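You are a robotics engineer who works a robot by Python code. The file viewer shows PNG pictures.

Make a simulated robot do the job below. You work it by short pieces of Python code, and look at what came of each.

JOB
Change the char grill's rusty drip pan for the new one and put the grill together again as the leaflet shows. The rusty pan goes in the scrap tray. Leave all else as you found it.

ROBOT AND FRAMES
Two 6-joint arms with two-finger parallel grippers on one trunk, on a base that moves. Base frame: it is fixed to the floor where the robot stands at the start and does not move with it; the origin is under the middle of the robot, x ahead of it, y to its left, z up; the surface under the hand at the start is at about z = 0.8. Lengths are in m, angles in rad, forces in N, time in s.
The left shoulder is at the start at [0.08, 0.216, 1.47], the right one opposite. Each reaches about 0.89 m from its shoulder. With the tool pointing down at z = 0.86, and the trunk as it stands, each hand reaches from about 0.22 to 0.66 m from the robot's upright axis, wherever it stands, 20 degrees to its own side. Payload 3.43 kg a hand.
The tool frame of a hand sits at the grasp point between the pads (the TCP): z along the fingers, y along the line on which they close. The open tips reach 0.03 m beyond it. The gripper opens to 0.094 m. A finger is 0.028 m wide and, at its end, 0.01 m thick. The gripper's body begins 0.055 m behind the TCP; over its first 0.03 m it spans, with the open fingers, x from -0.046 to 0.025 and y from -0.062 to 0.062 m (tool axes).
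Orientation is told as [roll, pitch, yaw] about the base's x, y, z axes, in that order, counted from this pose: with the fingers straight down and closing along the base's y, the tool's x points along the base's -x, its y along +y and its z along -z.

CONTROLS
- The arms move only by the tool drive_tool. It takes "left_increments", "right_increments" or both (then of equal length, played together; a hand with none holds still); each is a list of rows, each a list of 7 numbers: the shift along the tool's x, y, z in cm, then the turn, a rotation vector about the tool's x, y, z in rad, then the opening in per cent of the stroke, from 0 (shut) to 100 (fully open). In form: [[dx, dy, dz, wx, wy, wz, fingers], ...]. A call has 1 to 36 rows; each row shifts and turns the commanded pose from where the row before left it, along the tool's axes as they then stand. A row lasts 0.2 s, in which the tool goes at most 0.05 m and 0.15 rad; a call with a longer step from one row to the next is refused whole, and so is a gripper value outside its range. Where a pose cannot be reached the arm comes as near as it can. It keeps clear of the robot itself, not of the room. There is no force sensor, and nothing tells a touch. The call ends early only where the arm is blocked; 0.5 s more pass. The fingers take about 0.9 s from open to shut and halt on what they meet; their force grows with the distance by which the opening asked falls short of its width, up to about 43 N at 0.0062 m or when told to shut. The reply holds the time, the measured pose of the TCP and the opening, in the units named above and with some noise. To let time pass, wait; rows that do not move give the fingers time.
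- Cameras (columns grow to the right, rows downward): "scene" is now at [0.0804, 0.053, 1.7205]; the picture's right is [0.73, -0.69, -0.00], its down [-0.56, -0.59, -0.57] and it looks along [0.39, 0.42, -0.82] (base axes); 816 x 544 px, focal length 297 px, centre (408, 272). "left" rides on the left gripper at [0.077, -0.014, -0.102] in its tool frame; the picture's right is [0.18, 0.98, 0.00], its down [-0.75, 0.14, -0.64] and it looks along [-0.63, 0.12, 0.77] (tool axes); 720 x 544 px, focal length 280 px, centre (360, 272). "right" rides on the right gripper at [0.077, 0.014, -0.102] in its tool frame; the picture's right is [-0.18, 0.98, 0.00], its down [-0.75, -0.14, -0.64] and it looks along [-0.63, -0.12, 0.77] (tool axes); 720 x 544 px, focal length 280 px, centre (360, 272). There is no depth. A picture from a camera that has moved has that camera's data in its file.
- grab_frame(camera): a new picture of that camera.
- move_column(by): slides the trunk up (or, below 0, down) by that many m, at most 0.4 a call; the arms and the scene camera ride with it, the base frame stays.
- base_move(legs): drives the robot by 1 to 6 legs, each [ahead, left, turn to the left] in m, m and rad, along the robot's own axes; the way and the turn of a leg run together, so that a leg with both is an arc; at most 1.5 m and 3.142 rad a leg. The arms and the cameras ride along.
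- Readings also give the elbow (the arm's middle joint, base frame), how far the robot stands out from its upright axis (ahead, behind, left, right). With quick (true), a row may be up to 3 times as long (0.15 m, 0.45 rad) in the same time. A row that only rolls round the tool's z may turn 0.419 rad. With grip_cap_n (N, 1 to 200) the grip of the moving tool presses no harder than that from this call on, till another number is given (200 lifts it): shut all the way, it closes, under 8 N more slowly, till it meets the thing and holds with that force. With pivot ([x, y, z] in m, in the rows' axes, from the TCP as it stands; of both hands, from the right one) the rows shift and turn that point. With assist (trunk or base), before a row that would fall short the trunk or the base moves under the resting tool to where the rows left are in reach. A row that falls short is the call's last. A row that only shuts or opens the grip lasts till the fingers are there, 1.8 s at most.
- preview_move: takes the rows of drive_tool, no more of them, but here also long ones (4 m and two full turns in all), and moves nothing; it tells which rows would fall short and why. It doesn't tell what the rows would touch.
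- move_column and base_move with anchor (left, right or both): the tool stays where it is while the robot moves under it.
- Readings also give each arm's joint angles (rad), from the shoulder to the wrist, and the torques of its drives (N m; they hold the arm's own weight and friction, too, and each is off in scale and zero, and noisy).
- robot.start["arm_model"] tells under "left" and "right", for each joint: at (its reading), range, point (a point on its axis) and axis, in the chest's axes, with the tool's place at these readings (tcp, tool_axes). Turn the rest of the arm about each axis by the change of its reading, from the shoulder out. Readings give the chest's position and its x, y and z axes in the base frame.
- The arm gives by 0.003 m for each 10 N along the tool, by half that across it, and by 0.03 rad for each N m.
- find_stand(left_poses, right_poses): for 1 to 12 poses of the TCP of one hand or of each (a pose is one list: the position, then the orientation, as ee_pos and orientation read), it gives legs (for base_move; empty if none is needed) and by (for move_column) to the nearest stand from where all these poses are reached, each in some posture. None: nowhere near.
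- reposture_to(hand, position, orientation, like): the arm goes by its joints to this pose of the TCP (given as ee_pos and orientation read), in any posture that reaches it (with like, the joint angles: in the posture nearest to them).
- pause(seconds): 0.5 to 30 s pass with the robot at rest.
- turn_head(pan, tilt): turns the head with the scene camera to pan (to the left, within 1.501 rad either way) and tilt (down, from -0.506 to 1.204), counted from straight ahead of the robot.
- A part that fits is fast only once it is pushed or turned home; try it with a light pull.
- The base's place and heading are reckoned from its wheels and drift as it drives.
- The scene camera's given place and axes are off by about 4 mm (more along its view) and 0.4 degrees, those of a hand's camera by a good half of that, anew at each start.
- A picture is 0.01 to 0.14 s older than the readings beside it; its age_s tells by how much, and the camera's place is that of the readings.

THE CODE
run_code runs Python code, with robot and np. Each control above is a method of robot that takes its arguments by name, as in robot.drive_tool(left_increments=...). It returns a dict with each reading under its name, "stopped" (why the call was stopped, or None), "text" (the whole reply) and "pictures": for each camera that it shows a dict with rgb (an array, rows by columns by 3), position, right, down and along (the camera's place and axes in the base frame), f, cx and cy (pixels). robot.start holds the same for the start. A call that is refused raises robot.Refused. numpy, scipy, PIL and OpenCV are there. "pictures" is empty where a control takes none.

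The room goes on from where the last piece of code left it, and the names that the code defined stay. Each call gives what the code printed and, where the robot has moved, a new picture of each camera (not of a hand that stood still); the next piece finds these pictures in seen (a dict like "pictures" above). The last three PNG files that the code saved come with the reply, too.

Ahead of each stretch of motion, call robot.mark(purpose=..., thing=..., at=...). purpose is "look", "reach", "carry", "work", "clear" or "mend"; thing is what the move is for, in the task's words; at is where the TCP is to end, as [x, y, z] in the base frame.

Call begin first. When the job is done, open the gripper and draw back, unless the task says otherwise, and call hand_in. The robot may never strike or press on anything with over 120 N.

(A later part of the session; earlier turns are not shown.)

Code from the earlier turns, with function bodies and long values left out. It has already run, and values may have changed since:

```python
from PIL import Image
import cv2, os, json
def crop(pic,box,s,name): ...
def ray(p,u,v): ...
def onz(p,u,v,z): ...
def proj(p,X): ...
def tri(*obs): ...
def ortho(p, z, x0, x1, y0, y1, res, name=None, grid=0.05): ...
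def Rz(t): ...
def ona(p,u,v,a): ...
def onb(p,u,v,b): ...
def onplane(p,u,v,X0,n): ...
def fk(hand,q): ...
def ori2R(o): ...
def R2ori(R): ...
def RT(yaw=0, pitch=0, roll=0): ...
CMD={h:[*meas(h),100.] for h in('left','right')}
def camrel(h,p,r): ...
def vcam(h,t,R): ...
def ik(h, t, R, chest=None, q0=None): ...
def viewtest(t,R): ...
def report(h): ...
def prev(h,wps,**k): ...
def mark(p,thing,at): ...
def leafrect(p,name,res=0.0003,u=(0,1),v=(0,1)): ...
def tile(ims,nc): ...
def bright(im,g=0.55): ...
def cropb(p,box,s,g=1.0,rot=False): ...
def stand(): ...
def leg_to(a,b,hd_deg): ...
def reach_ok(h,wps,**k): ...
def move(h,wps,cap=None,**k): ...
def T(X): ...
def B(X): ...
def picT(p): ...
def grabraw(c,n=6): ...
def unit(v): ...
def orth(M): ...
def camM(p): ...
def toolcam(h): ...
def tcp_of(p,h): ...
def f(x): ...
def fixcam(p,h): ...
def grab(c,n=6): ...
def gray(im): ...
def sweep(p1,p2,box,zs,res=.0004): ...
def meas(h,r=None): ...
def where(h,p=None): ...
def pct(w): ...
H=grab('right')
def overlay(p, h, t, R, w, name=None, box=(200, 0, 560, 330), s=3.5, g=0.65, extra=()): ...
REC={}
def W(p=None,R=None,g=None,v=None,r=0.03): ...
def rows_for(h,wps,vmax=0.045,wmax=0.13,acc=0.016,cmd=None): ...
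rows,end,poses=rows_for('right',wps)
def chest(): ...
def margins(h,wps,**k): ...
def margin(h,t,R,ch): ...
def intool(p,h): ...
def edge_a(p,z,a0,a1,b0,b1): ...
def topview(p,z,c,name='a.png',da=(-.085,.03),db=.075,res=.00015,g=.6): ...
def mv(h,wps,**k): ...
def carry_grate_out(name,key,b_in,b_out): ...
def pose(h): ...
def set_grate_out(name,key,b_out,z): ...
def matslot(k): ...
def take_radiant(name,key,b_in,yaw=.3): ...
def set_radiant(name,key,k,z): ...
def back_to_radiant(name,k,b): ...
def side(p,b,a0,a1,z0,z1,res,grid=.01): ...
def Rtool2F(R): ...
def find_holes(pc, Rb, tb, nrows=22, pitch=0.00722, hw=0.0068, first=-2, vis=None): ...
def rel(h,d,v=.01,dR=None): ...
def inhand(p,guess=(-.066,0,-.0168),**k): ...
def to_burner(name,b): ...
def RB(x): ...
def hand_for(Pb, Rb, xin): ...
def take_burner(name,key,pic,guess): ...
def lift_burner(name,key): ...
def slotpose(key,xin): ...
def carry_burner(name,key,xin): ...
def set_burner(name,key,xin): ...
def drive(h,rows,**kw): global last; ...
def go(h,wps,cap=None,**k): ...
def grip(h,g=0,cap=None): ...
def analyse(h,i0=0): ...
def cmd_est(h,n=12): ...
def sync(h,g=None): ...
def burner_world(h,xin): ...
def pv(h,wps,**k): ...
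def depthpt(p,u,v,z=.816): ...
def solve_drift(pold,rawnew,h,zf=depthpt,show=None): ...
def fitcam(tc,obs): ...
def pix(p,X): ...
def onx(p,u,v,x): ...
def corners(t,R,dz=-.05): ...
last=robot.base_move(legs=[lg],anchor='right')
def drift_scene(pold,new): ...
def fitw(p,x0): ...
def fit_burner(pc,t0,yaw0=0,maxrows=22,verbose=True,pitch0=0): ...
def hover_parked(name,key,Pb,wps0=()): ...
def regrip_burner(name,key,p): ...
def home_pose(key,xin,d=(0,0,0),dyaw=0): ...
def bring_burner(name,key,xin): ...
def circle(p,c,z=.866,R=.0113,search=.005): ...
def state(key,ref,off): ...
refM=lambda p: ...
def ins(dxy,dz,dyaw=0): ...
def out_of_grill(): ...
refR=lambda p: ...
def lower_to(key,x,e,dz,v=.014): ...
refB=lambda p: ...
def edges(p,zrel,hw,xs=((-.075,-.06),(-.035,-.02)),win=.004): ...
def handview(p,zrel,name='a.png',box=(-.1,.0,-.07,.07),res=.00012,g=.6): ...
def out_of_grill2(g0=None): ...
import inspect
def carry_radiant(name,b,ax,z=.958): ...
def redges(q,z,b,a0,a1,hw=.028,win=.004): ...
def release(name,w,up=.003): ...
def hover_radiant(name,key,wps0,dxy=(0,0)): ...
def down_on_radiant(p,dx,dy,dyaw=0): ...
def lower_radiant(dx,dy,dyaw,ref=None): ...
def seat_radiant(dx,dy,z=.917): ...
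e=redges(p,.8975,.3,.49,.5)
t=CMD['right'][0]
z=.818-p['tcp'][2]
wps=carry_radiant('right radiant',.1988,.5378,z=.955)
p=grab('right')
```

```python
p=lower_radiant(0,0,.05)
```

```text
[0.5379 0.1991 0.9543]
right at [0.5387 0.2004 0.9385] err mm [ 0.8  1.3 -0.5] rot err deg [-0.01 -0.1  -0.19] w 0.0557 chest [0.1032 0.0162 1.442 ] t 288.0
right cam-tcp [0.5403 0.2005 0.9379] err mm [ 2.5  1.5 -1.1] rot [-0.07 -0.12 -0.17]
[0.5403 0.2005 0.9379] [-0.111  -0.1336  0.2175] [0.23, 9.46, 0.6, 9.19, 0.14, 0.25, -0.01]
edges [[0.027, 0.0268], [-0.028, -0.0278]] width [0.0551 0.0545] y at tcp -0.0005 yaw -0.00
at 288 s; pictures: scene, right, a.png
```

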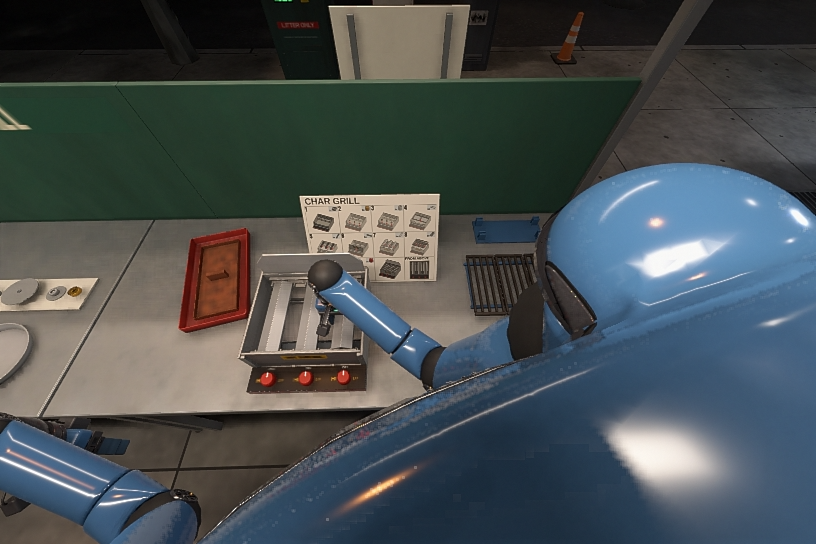

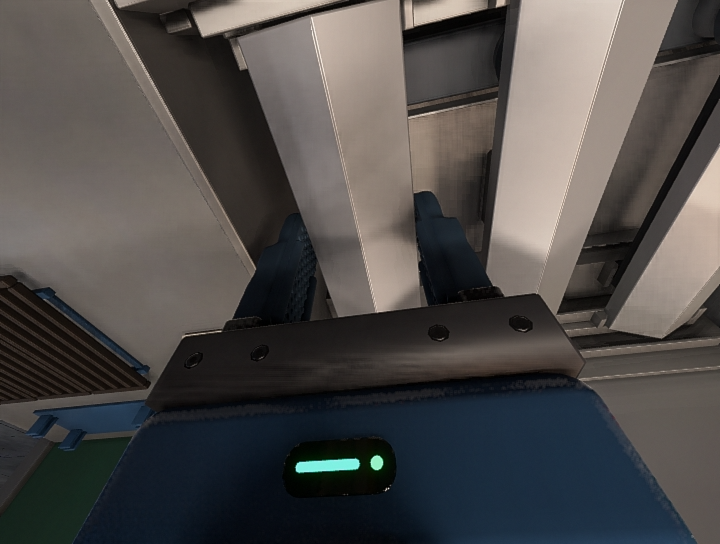

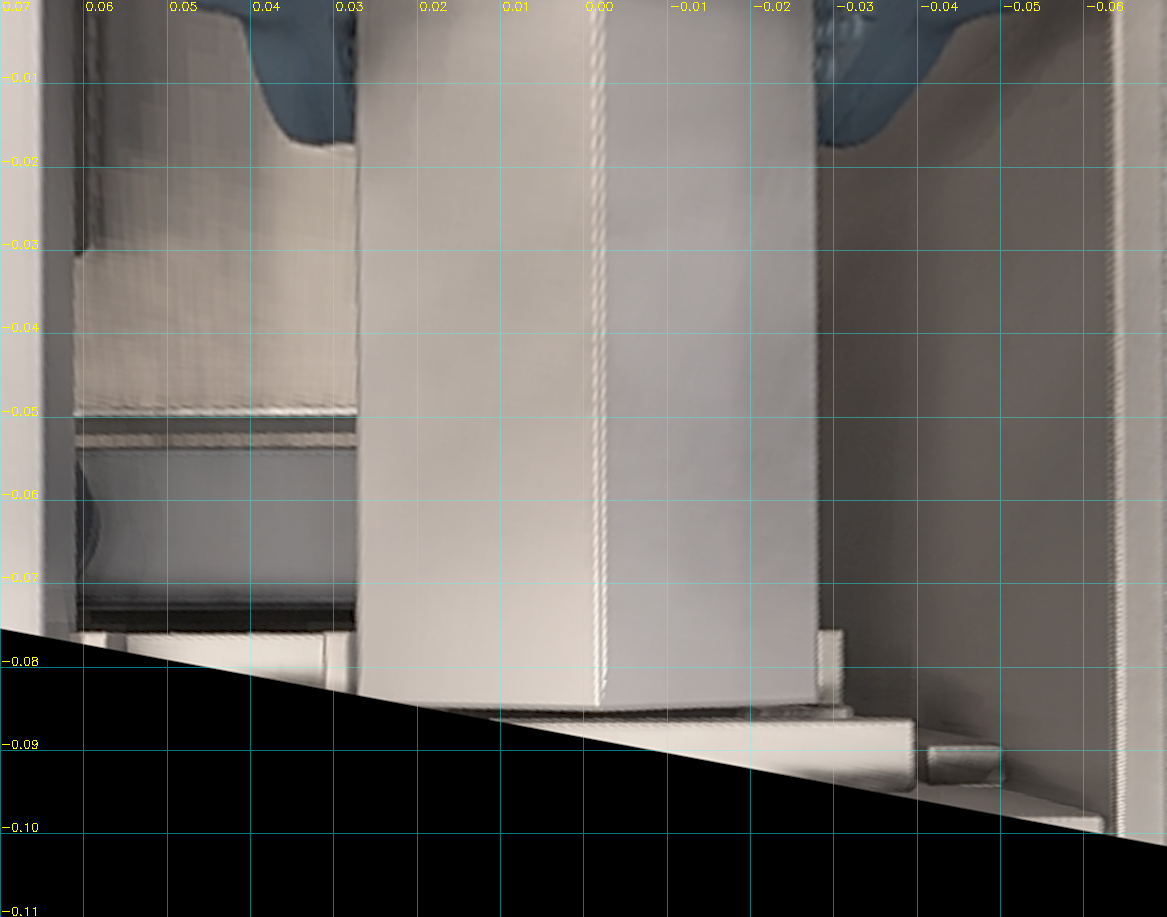

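```python
p=seat_radiant(-.0003,-.0004,z=.917);REC['r1r_in']=p
for b in(.199,.3):
    e=redges(p,.8975,b,.49,.5);print(e,e[0]-e[1])
for k in('g3_in','g3_out','g3_rel'):
    q=REC[k];print(k,type(q),q['tcp'] if isinstance(q,dict) else q)
Image.fromarray(np.hstack([bright(REC[k]['rgb'],.6) for k in('g3_in','g3_rel')])).save('b.png')
```

```text
[0.5382 0.1992 0.9389]
right at [0.5385 0.1994 0.9224] err mm [0.6 0.6 5.4] rot err deg [-0.01 -0.08 -0.16] w 0.0557 chest [0.1012 0.0167 1.4421] t 288.9
right cam-tcp [0.5375 0.1995 0.9217] err mm [-0.4  0.7  4.7] rot [-0.08 -0.09 -0.07]
[0.5375 0.1995 0.9217] [-0.1238 -0.1187  0.2939] [-0.35, 6.33, 0.58, 5.87, 0.0, 0.59, -0.03]
edges [[0.027, 0.0268], [-0.028, -0.0278]] width [0.055  0.0545] y at tcp -0.0005 yaw -0.07
[0.2262 0.1706] 0.05560000000000001
[0.3289 0.2729] 0.05590000000000006
g3_in <class 'dict'> [0.5613 0.3999 0.9397]
g3_out <class 'dict'> [ 0.7076 -0.2454  0.8317]
g3_rel <class 'dict'> [ 0.7065 -0.2432  0.8301]
at 289 s; pictures: scene, right, a.png, b.png
```

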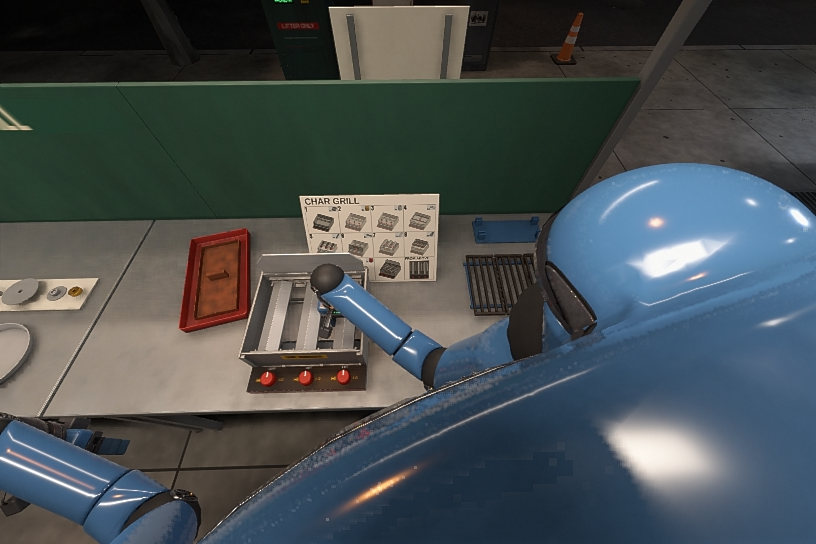

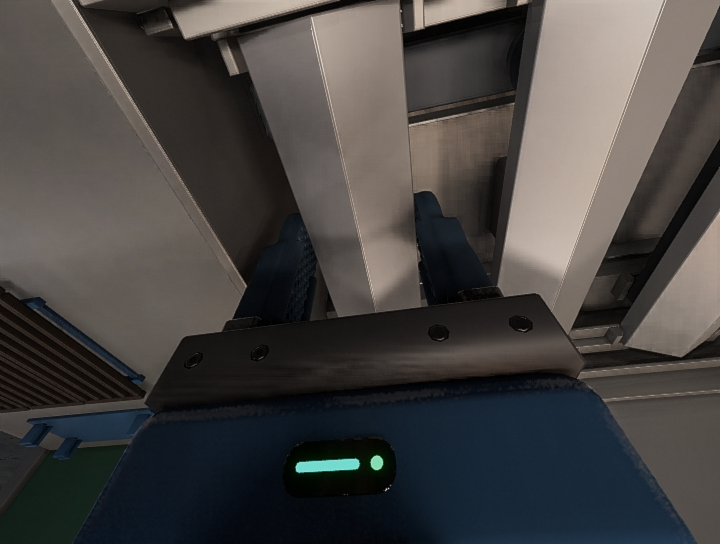

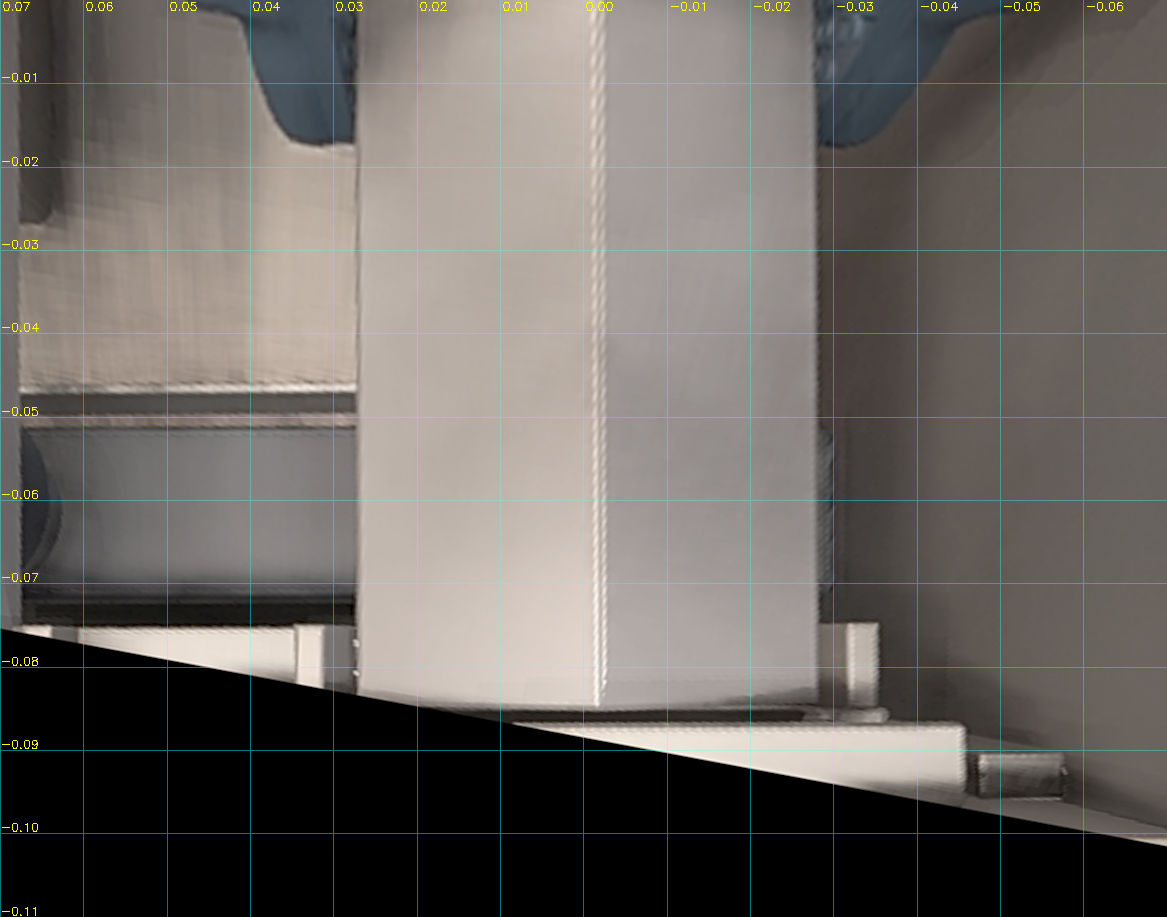

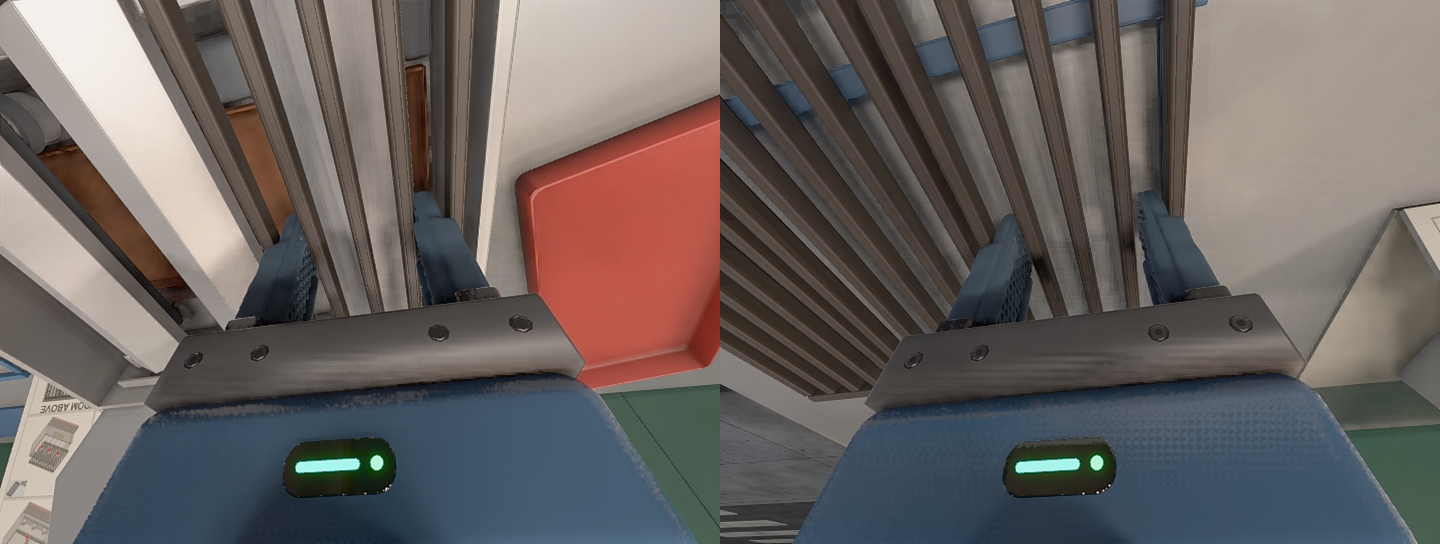

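```python
ims=[]
for k in('g3_rel',):
    q=REC[k];ims.append(bright(ortho(q,.818,.58,.78,-.42,-.17,.00025,None,.01),.5))
Image.fromarray(ims[0]).save('a.png')
Image.fromarray(bright(ortho(REC['r1r_in'],.812,.56,.9,-.55,-.15,.0004,None,.02),.5)).save('b.png')
Image.fromarray(bright(ortho(H,.925,.42,.70,.13,.47,.0003,None,.01),.6)).save('c.png');print(H['tcp'])
```

```text
[0.5597 0.1975 0.9738]
at 289 s; pictures: a.png, b.png, c.png
```

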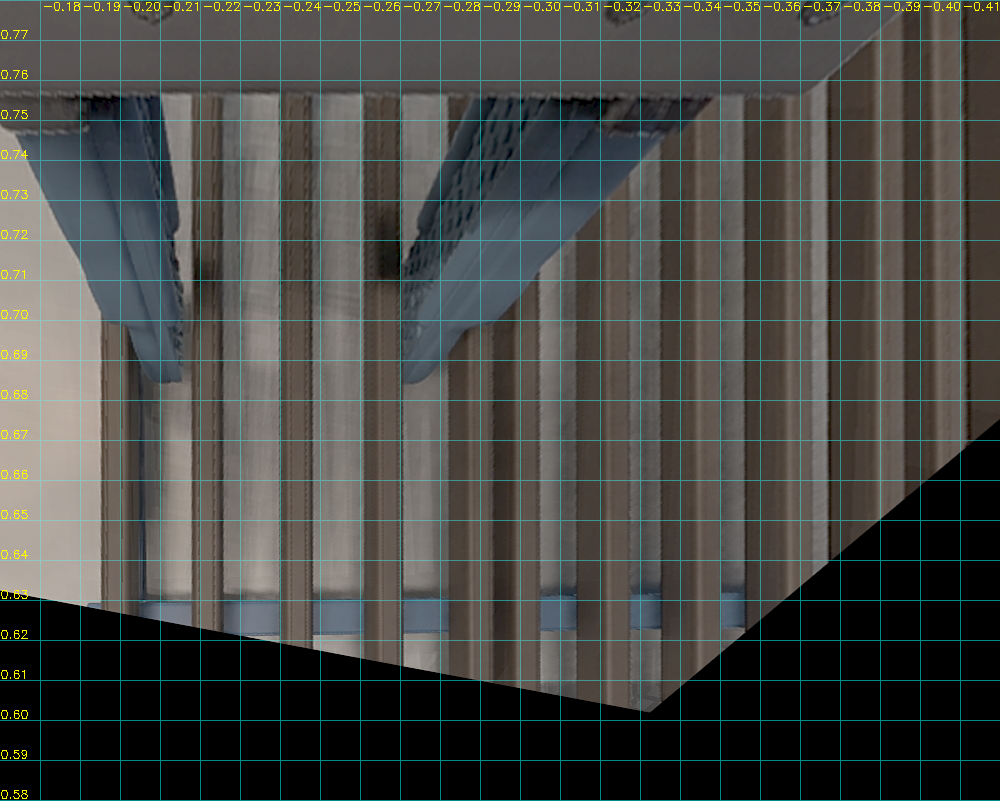

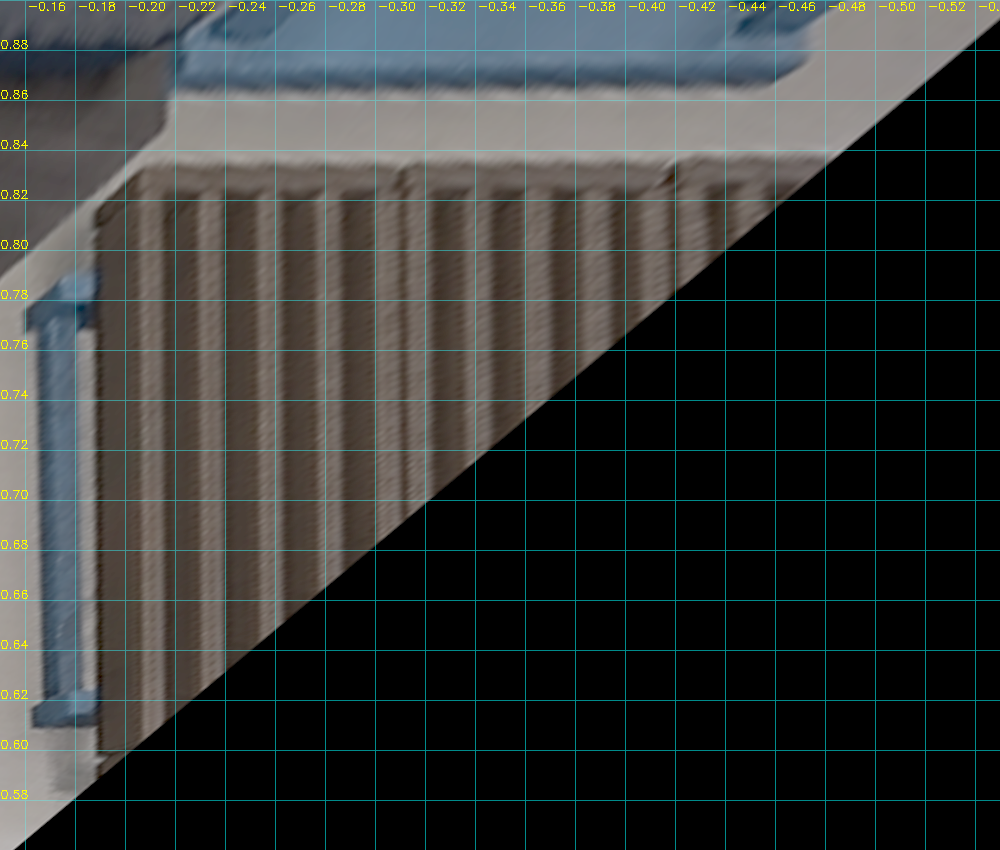

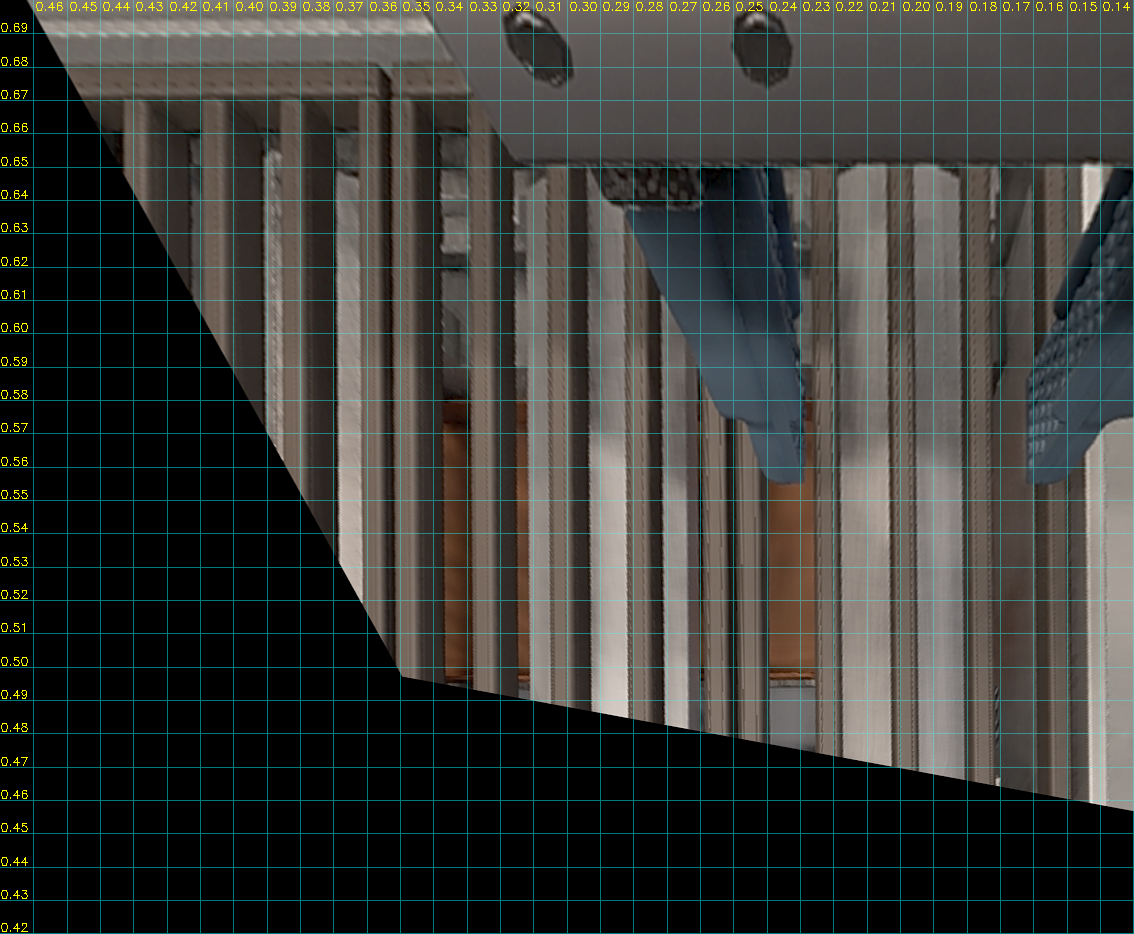

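```python
p=release('right radiant',.064);REC['r1_home']=p
e=redges(p,.8975,.199,.49,.5);print(p['tcp'],e,e[0]-e[1])
GX=-.091
def hover_grate(name,key,wps0,dxy=(0,0)):
    t0=REC[key+'_out']['tcp'];tg=np.array([.5925-GX+dxy[0],t0[1]+dxy[1],.834]);mark('reach',name,tg)
    wps=[*wps0,W([.60,-.14,.95],RT(0,1,1),pct(.0585),r=.06),W([tg[0],tg[1],.895],RT(0),r=.025),W([tg[0],tg[1],.858],v=.03)]
    margins('right',wps);mv('right',wps);return grab('right')
sync('right');t=CMD['right'][0]
p=hover_grate('left grate','g3',[W([t[0],t[1],.945],v=.08,r=.01),W([t[0]+.004,t[1],.985],RT(0,2,3),v=.08,r=.015),W([.556,.09,.984],RT(0,4,5),r=.04)])
print(p['tcp'],np.degrees(R2ori(p['R'])))
z=.818-p['tcp'][2];handview(p,z,'a.png',box=(-.11,.02,-.08,.07))
s=grab('scene');Image.fromarray(cv2.resize(bright(s['rgb'][230:400,220:400],.8),None,fx=5,fy=5,interpolation=cv2.INTER_CUBIC)).save('b.png')
```

```text
right at [0.5375 0.1989 0.9187] err mm [-0.4  0.2 -1.6] rot err deg [-0.03  0.04 -0.04] w 0.0633 chest [0.1029 0.0168 1.4407] t 289.8
[0.5385 0.1997 0.9206] [0.2255 0.1695] 0.055999999999999994
stretch 0.123 wrist [0.16 0.1  0.07 0.06 0.06 0.07 0.07 0.07 0.08 0.08 0.08 0.1  0.13 0.19 0.24 0.29 0.37 0.4 ]
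right at [ 0.6854 -0.2457  0.8549] err mm [ 1.9 -0.2 -3.1] rot err deg [0.   0.   0.09] w 0.0583 chest [0.1026 0.0165 1.4408] t 293.9
right cam-tcp [ 0.6846 -0.2456  0.855 ] err mm [ 1.1 -0.2 -3. ] rot [ 0.03 -0.03  0.06]
[ 0.6846 -0.2456  0.855 ] [ 0.0291 -0.0283  0.0565]
at 294 s; pictures: scene, right, a.png, b.png
```

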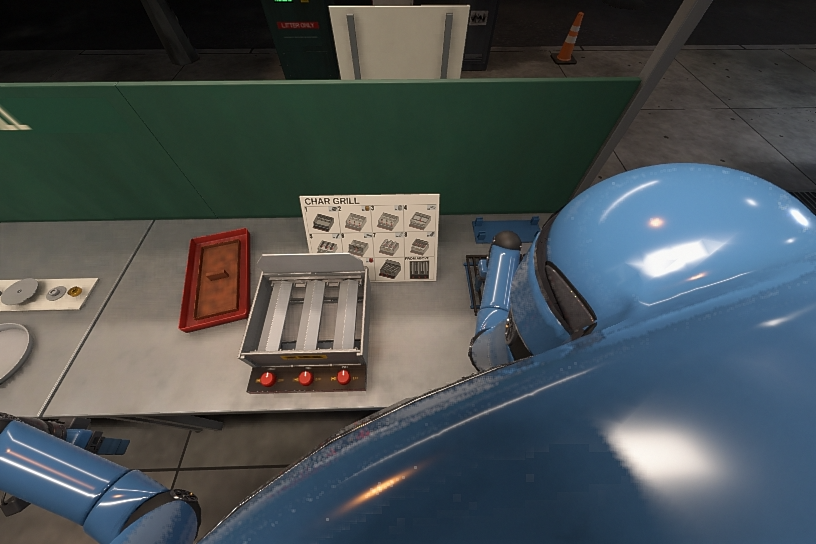

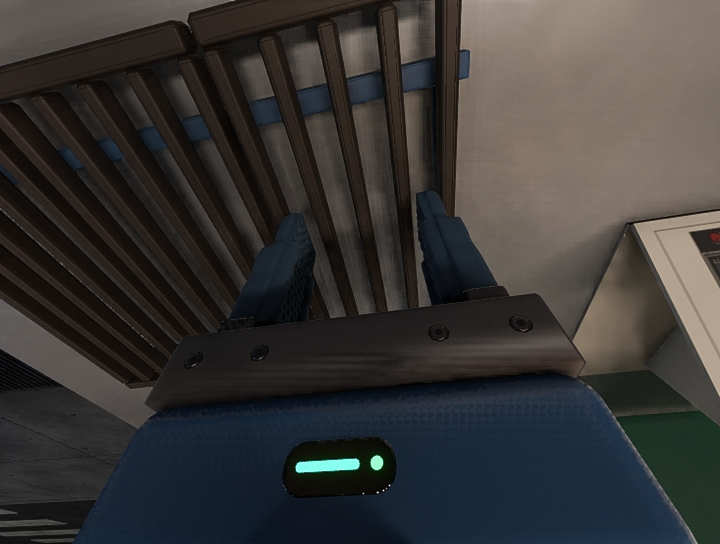

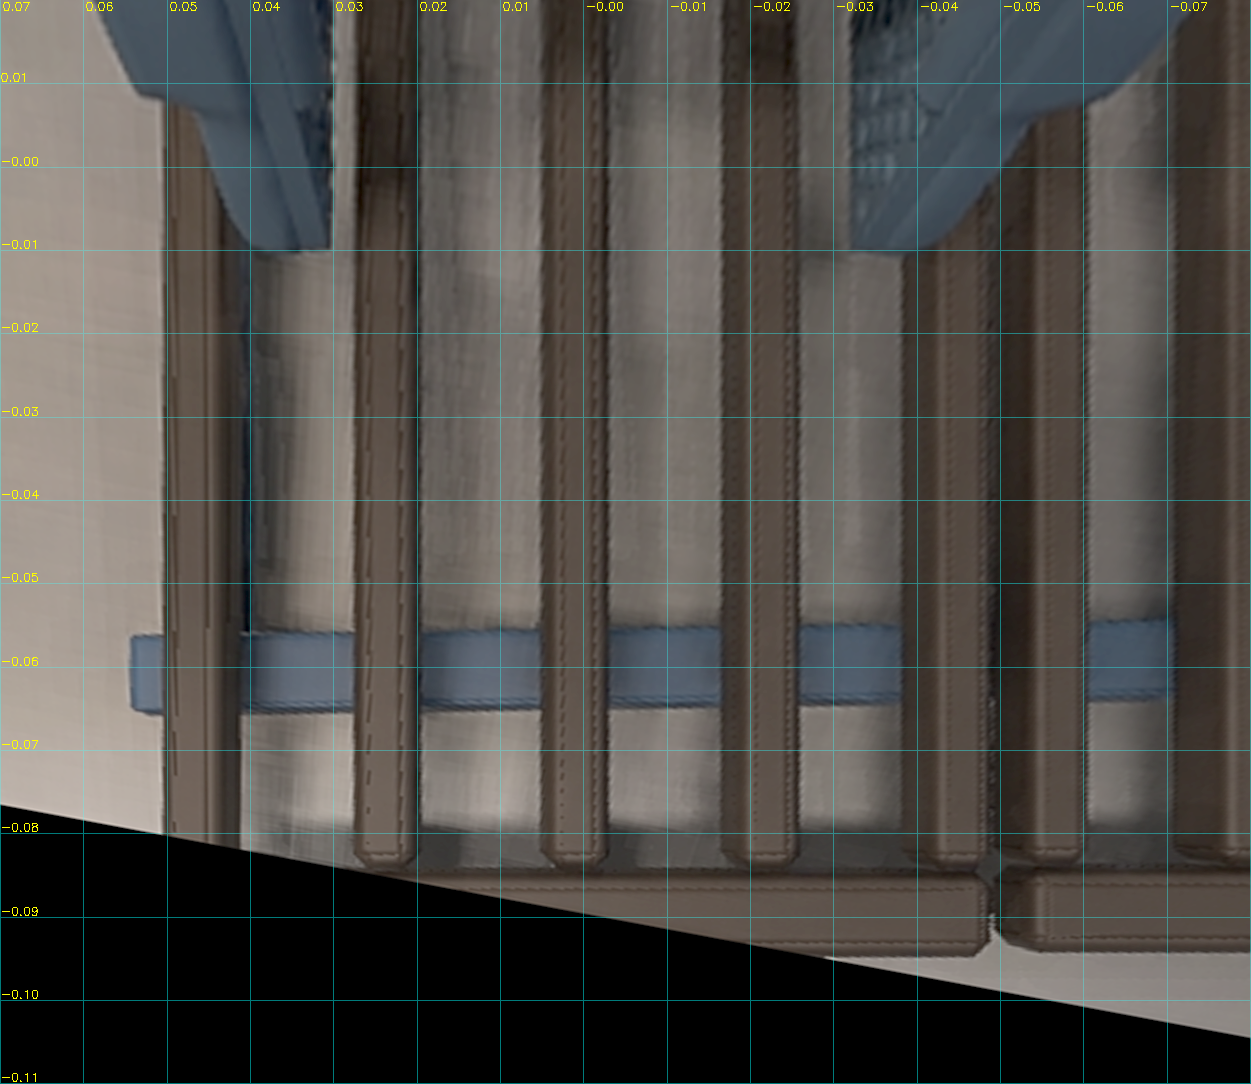

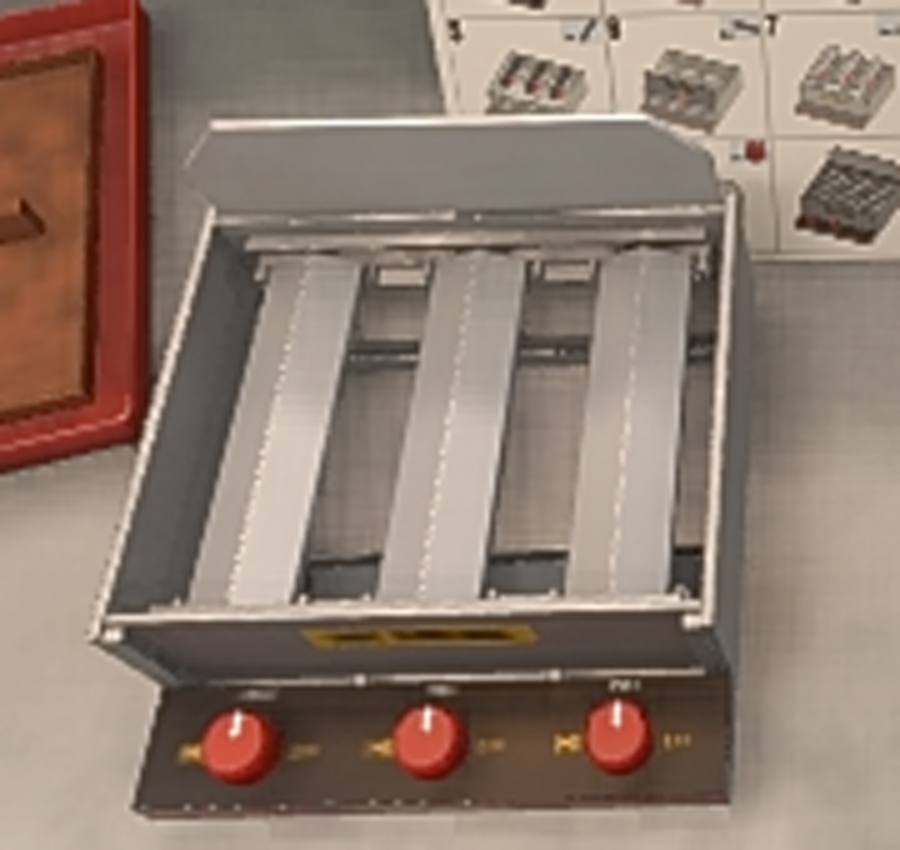

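```python
def bars(q,z,xs=((-.078,-.068),(-.04,-.02))):
    # outer top edges of the three middle bars, in hand axes
    return edges(q,z,.0268,xs=xs,win=.004)
def down_on_grate(p,dx,dy,dyaw=0,zc=.8345):
    yaw=np.degrees(R2ori(p['R'])[2])+dyaw
    tg=p['tcp']+Rz(np.radians(yaw))@np.array([dx,dy,0]);tg[2]=zc
    mv('right',[W([tg[0],tg[1],.852],RT(yaw),v=.008,r=.001),W(tg,v=.02)])
    q=grab('right');z=.818-q['tcp'][2];y,_=bars(q,z);print(q['tcp'],last['right_joint torques'])
    if abs(y)<.002 and q['tcp'][2]<.8365:
        grip('right',0);q=grab('right');bars(q,z)
    print(q['tcp'],np.degrees(R2ori(q['R'])));handview(q,z,'a.png',box=(-.11,.02,-.08,.07));return q
bars(p,z)
p=down_on_grate(p,-.0035,.0009);REC['g3r_grip']=p
```

```text
edges [[0.0276, 0.0276], [-0.026, -0.026]] width [0.0536 0.0536] y at tcp 0.0009 yaw 0.00
right at [ 0.6805 -0.2444  0.8347] err mm [-0.6  0.4  0.2] rot err deg [-0.    0.    0.03] w 0.0583 chest [0.103  0.0164 1.4408] t 294.9
right cam-tcp [ 0.6812 -0.2455  0.833 ] err mm [ 0.1 -0.7 -1.5] rot [-0.05  0.02  0.05]
edges [[0.0254, 0.0254], [-0.0274, -0.0274]] width [0.0528 0.0529] y at tcp -0.0010 yaw -0.07
[ 0.6812 -0.2455  0.833 ] [0.1, 9.73, 0.63, 8.03, 0.14, 0.22, -0.07]
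right at [ 0.6806 -0.2445  0.8347] err mm [-0.5  0.3  0.2] rot err deg [-0.    0.    0.03] w 0.0538 chest [0.1024 0.0165 1.4408] t 295.7
edges [[0.0264, 0.0264], [-0.0266, -0.0266]] width [0.053  0.0529] y at tcp -0.0001 yaw -0.07
[ 0.6812 -0.2456  0.833 ] [-0.1171  0.0102  0.0817]
at 296 s; pictures: scene, right, a.png
```

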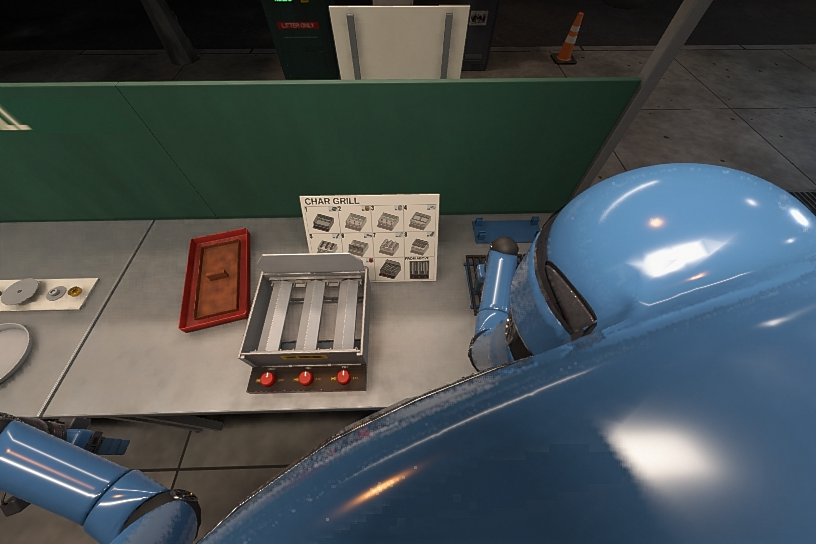

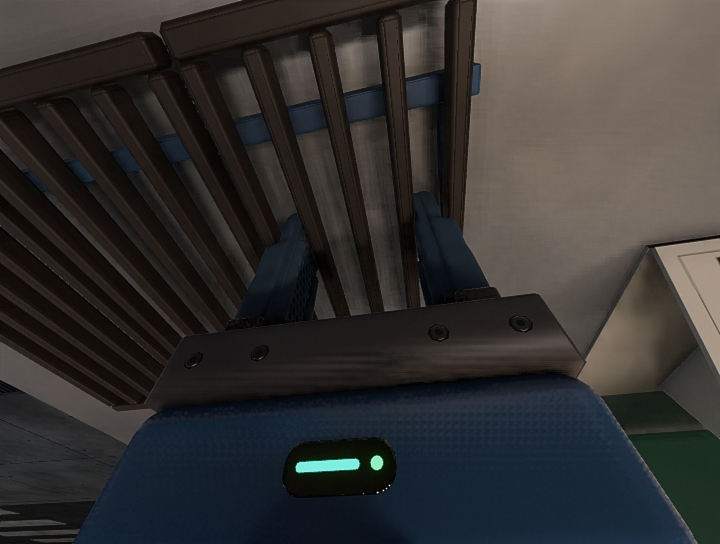

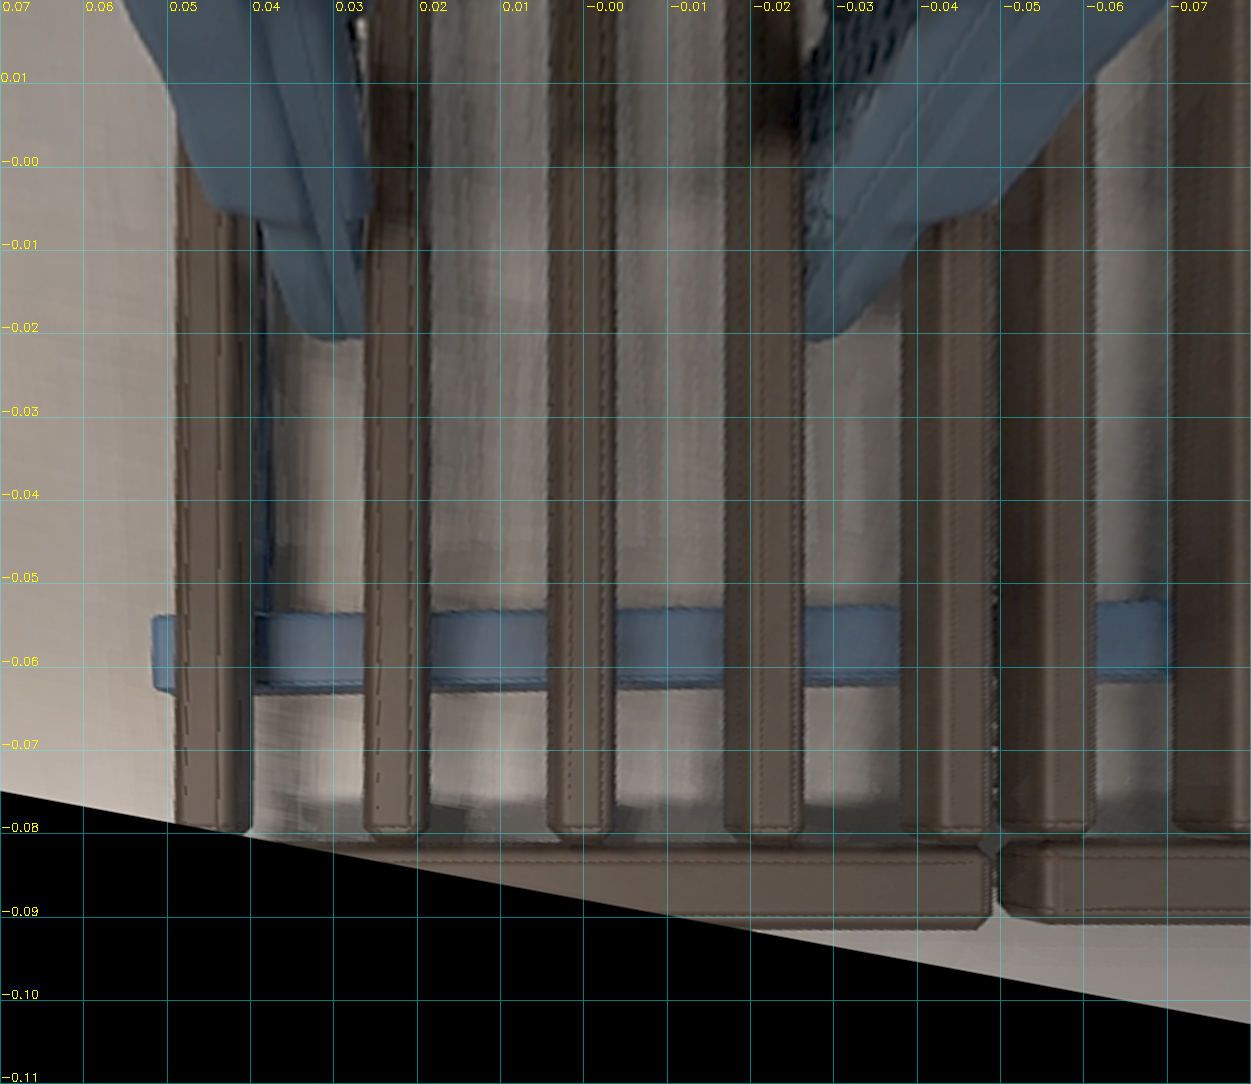

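```python
mark('carry','left grate',[.536,.402,.941])
sync('right');t=CMD['right'][0]
mv('right',[W([t[0],t[1],.875],v=.05)])
p=grab('right');print(p['tcp'],np.degrees(R2ori(p['R'])),last['right_joint torques'])
bars(p,-.0165);bars(REC['g3r_grip'],-.0165);handview(p,-.0165,'a.png',box=(-.11,.02,-.08,.07))
```

```text
right at [ 0.6828 -0.2447  0.8741] err mm [ 1.7 -0.1 -0.9] rot err deg [ 0.07  0.57 -0.03] w 0.0538 chest [0.1041 0.0161 1.4407] t 296.8
right cam-tcp [ 0.6804 -0.2445  0.8741] err mm [-0.6  0.1 -0.9] rot [-0.1   0.5   0.08]
[ 0.6804 -0.2445  0.8741] [-0.1112  0.5005  0.1447] [-0.03, 13.37, 0.5, 11.46, 0.17, 0.25, -0.01]
edges [[0.0266, 0.0266], [-0.027, -0.0272]] width [0.0537 0.0537] y at tcp -0.0004 yaw -0.13
edges [[0.0266, 0.0266], [-0.027, -0.0272]] width [0.0537 0.0537] y at tcp -0.0004 yaw -0.13
at 297 s; pictures: scene, right, a.png
```

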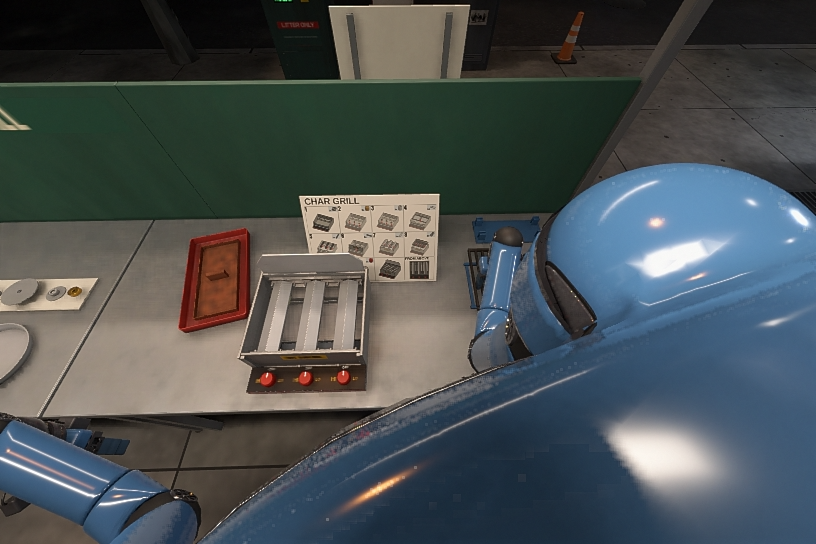

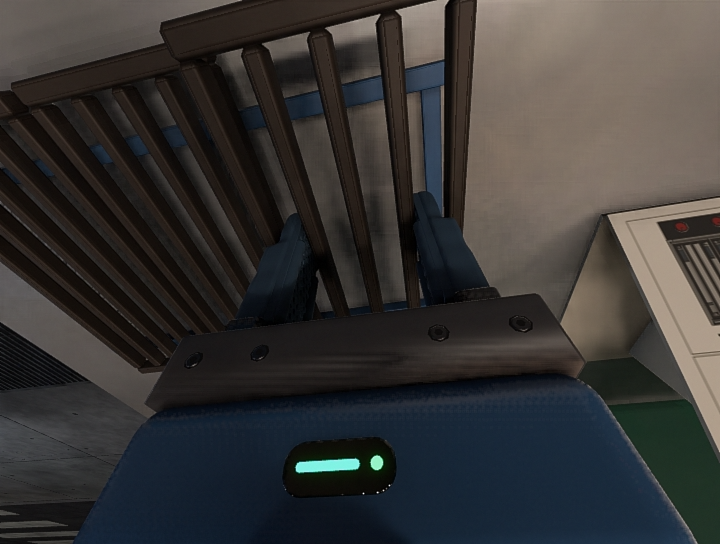

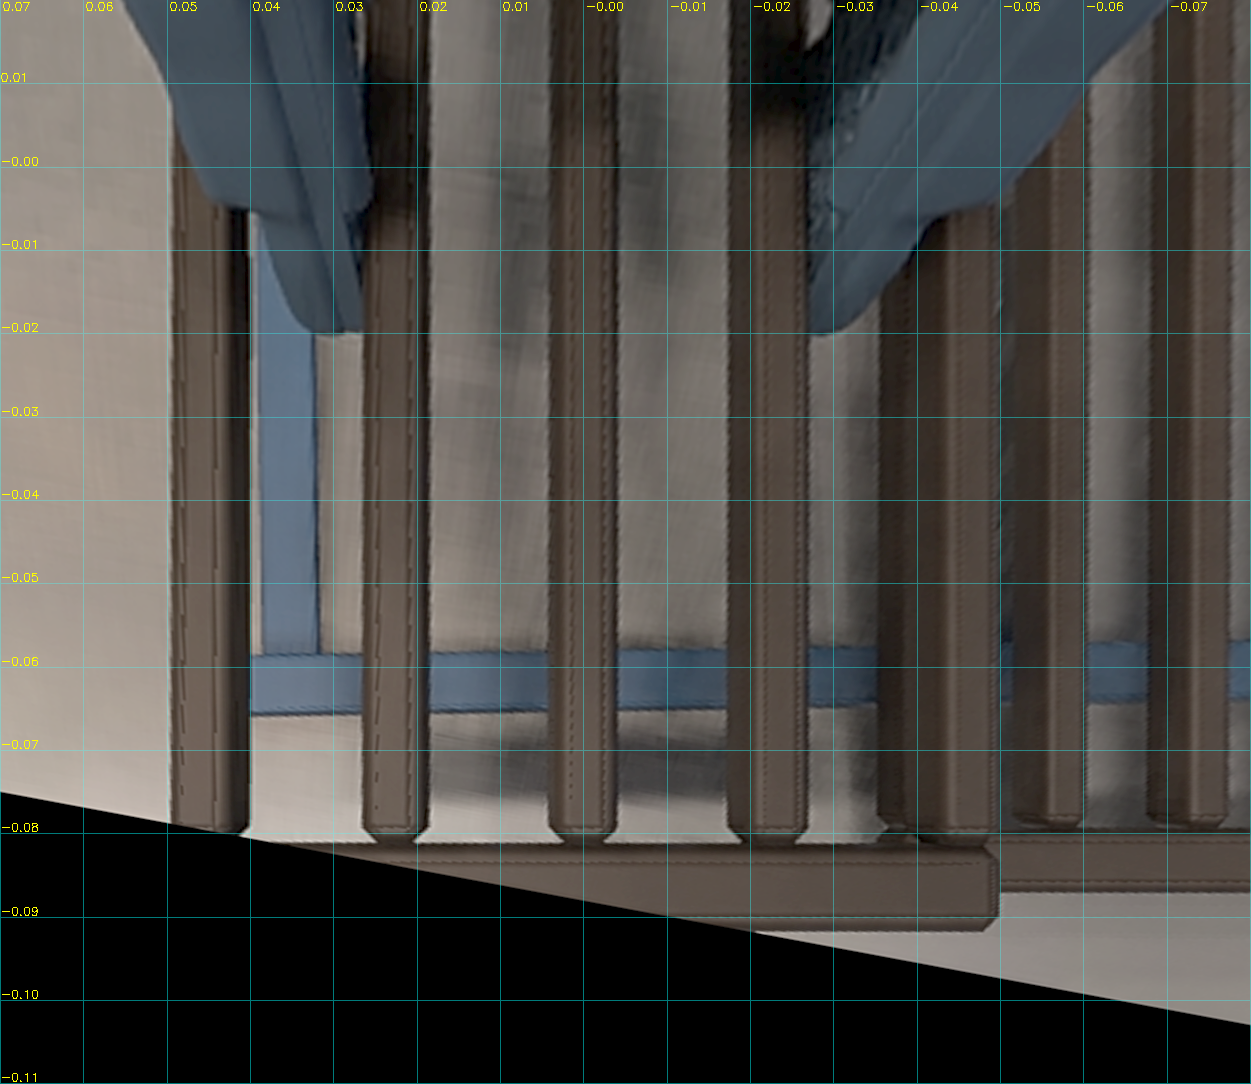

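```python
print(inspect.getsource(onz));s=grab('scene')
print('corner hand',onz(p,(603,214),.80),'scene',onz(s,(437,281),.80))
for z in(.9,.95,1.0,1.03): print(z,onz(s,(439,195),z),onz(s,(300,196),z))
def carry_grate(b,ax,z=.972,lift=False):
    sync('right');t=CMD['right'][0]
    wps=([W([t[0],t[1],.885],v=.06,r=.02)] if lift else [])+[W([.60,-.15,.95],RT(0,1,1),r=.06),W([ax,.055,.986],RT(0,2,8),r=.03),W([ax,b,.984],RT(0.3,1,5 if b<.25 else 1.5),r=.012),W([ax,b,z],RT(.35,.4),v=.03)]
    return wps
wps=carry_grate(.401,.5362);pv('right',wps)
rows,end,poses=rows_for('right',wps)
for t,R in poses:
    c=[t+R@np.array([-x,y,zz]) for x,y,zz in((.142,.05,.028),(.142,-.05,.028),(-.092,.05,.028),(-.092,-.05,.028))]
    print(t.round(3),'farL',c[0].round(3),'farR z %.3f'%c[1][2],'nearL',c[2].round(3),'nearR z %.3f'%c[3][2])
```

```text
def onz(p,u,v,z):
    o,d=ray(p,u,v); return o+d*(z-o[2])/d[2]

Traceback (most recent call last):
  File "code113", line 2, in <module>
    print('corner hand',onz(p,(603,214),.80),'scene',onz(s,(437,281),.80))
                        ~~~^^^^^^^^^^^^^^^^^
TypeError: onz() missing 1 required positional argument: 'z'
at 297 s; pictures: none, as the robot has not moved
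```

```python
print('corner hand',onz(p,603,214,.80),'scene',onz(s,437,281,.80))
for z in(.9,.95,1.0,1.03): print(z,onz(s,439,195,z),onz(s,300,196,z))
def carry_grate(b,ax,z=.972,lift=False):
    sync('right');t=CMD['right'][0]
    wps=([W([t[0],t[1],.885],v=.06,r=.02)] if lift else [])+[W([.60,-.15,.95],RT(0,1,1),r=.06),W([ax,.055,.986],RT(0,2,8),r=.03),W([ax,b,.984],RT(0.3,1,5 if b<.25 else 1.5),r=.012),W([ax,b,z],RT(.35,.4),v=.03)]
    return wps
wps=carry_grate(.401,.5362);pv('right',wps)
rows,end,poses=rows_for('right',wps)
for t,R in poses:
    c=[t+R@np.array([-x,y,zz]) for x,y,zz in((.142,.05,.028),(.142,-.05,.028),(-.092,.05,.028),(-.092,-.05,.028))]
    print(t.round(3),'farL',c[0].round(3),'farR z %.3f'%c[1][2],'nearL',c[2].round(3),'nearR z %.3f'%c[3][2])
```

```text
corner hand [ 0.726  -0.0829  0.8   ] scene [ 0.7318 -0.0843  0.8   ]
0.9 [ 1.0509 -0.1087  0.9   ] [1.059  0.4167 0.9   ]
0.95 [ 0.997  -0.0999  0.95  ] [1.0046 0.3922 0.95  ]
1.0 [ 0.9431 -0.0911  1.    ] [0.9502 0.3677 1.    ]
1.03 [ 0.9108 -0.0858  1.03  ] [0.9176 0.353  1.03  ]
stretch 0.049 wrist [0.32 0.26 0.19 0.12 0.08 0.07 0.06 0.06 0.07 0.07 0.07 0.08 0.09 0.12 0.16 0.22 0.27 0.31 0.34]
19 every row is in reach
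[ 0.674 -0.236  0.882] farL [ 0.816 -0.186  0.854] farR z 0.854 nearL [ 0.582 -0.186  0.854] nearR z 0.854
[ 0.658 -0.217  0.897] farL [ 0.8   -0.167  0.87 ] farR z 0.869 nearL [ 0.566 -0.167  0.869] nearR z 0.868
[ 0.634 -0.19   0.918] farL [ 0.776 -0.139  0.892] farR z 0.891 nearL [ 0.542 -0.139  0.89 ] nearR z 0.889
[ 0.611 -0.158  0.939] farL [ 0.754 -0.108  0.914] farR z 0.912 nearL [ 0.52  -0.108  0.91 ] nearR z 0.909
[ 0.592 -0.121  0.953] farL [ 0.735 -0.07   0.93 ] farR z 0.927 nearL [ 0.501 -0.07   0.925] nearR z 0.922
[ 0.578 -0.08   0.962] farL [ 0.721 -0.029  0.941] farR z 0.935 nearL [ 0.487 -0.029  0.935] nearR z 0.929
[ 0.565 -0.039  0.969] farL [0.708 0.013 0.95 ] farR z 0.941 nearL [0.474 0.013 0.943] nearR z 0.935
[0.553 0.002 0.977] farL [0.695 0.055 0.959] farR z 0.948 nearL [0.461 0.055 0.952] nearR z 0.941
[0.54  0.044 0.984] farL [0.683 0.097 0.967] farR z 0.954 nearL [0.449 0.097 0.959] nearR z 0.946
[0.536 0.088 0.986] farL [0.679 0.141 0.969] farR z 0.956 nearL [0.445 0.141 0.961] nearR z 0.949
[0.536 0.132 0.986] farL [0.679 0.185 0.968] farR z 0.956 nearL [0.445 0.185 0.961] nearR z 0.949
[0.536 0.176 0.985] farL [0.679 0.229 0.967] farR z 0.957 nearL [0.445 0.228 0.96 ] nearR z 0.950
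[0.536 0.22  0.985] farL [0.679 0.273 0.965] farR z 0.957 nearL [0.445 0.272 0.959] nearR z 0.950
[0.536 0.264 0.985] farL [0.679 0.316 0.964] farR z 0.957 nearL [0.445 0.315 0.958] nearR z 0.951
[0.536 0.308 0.985] farL [0.679 0.36  0.963] farR z 0.957 nearL [0.445 0.359 0.957] nearR z 0.952
[0.536 0.351 0.984] farL [0.678 0.403 0.961] farR z 0.957 nearL [0.445 0.402 0.957] nearR z 0.952
[0.536 0.381 0.984] farL [0.678 0.433 0.96 ] farR z 0.957 nearL [0.444 0.432 0.956] nearR z 0.953
[0.536 0.398 0.982] farL [0.678 0.449 0.957] farR z 0.955 nearL [0.444 0.448 0.954] nearR z 0.951
[0.536 0.401 0.972] farL [0.678 0.452 0.945] farR z 0.945 nearL [0.444 0.45  0.943] nearR z 0.943
at 297 s; pictures: scene
```

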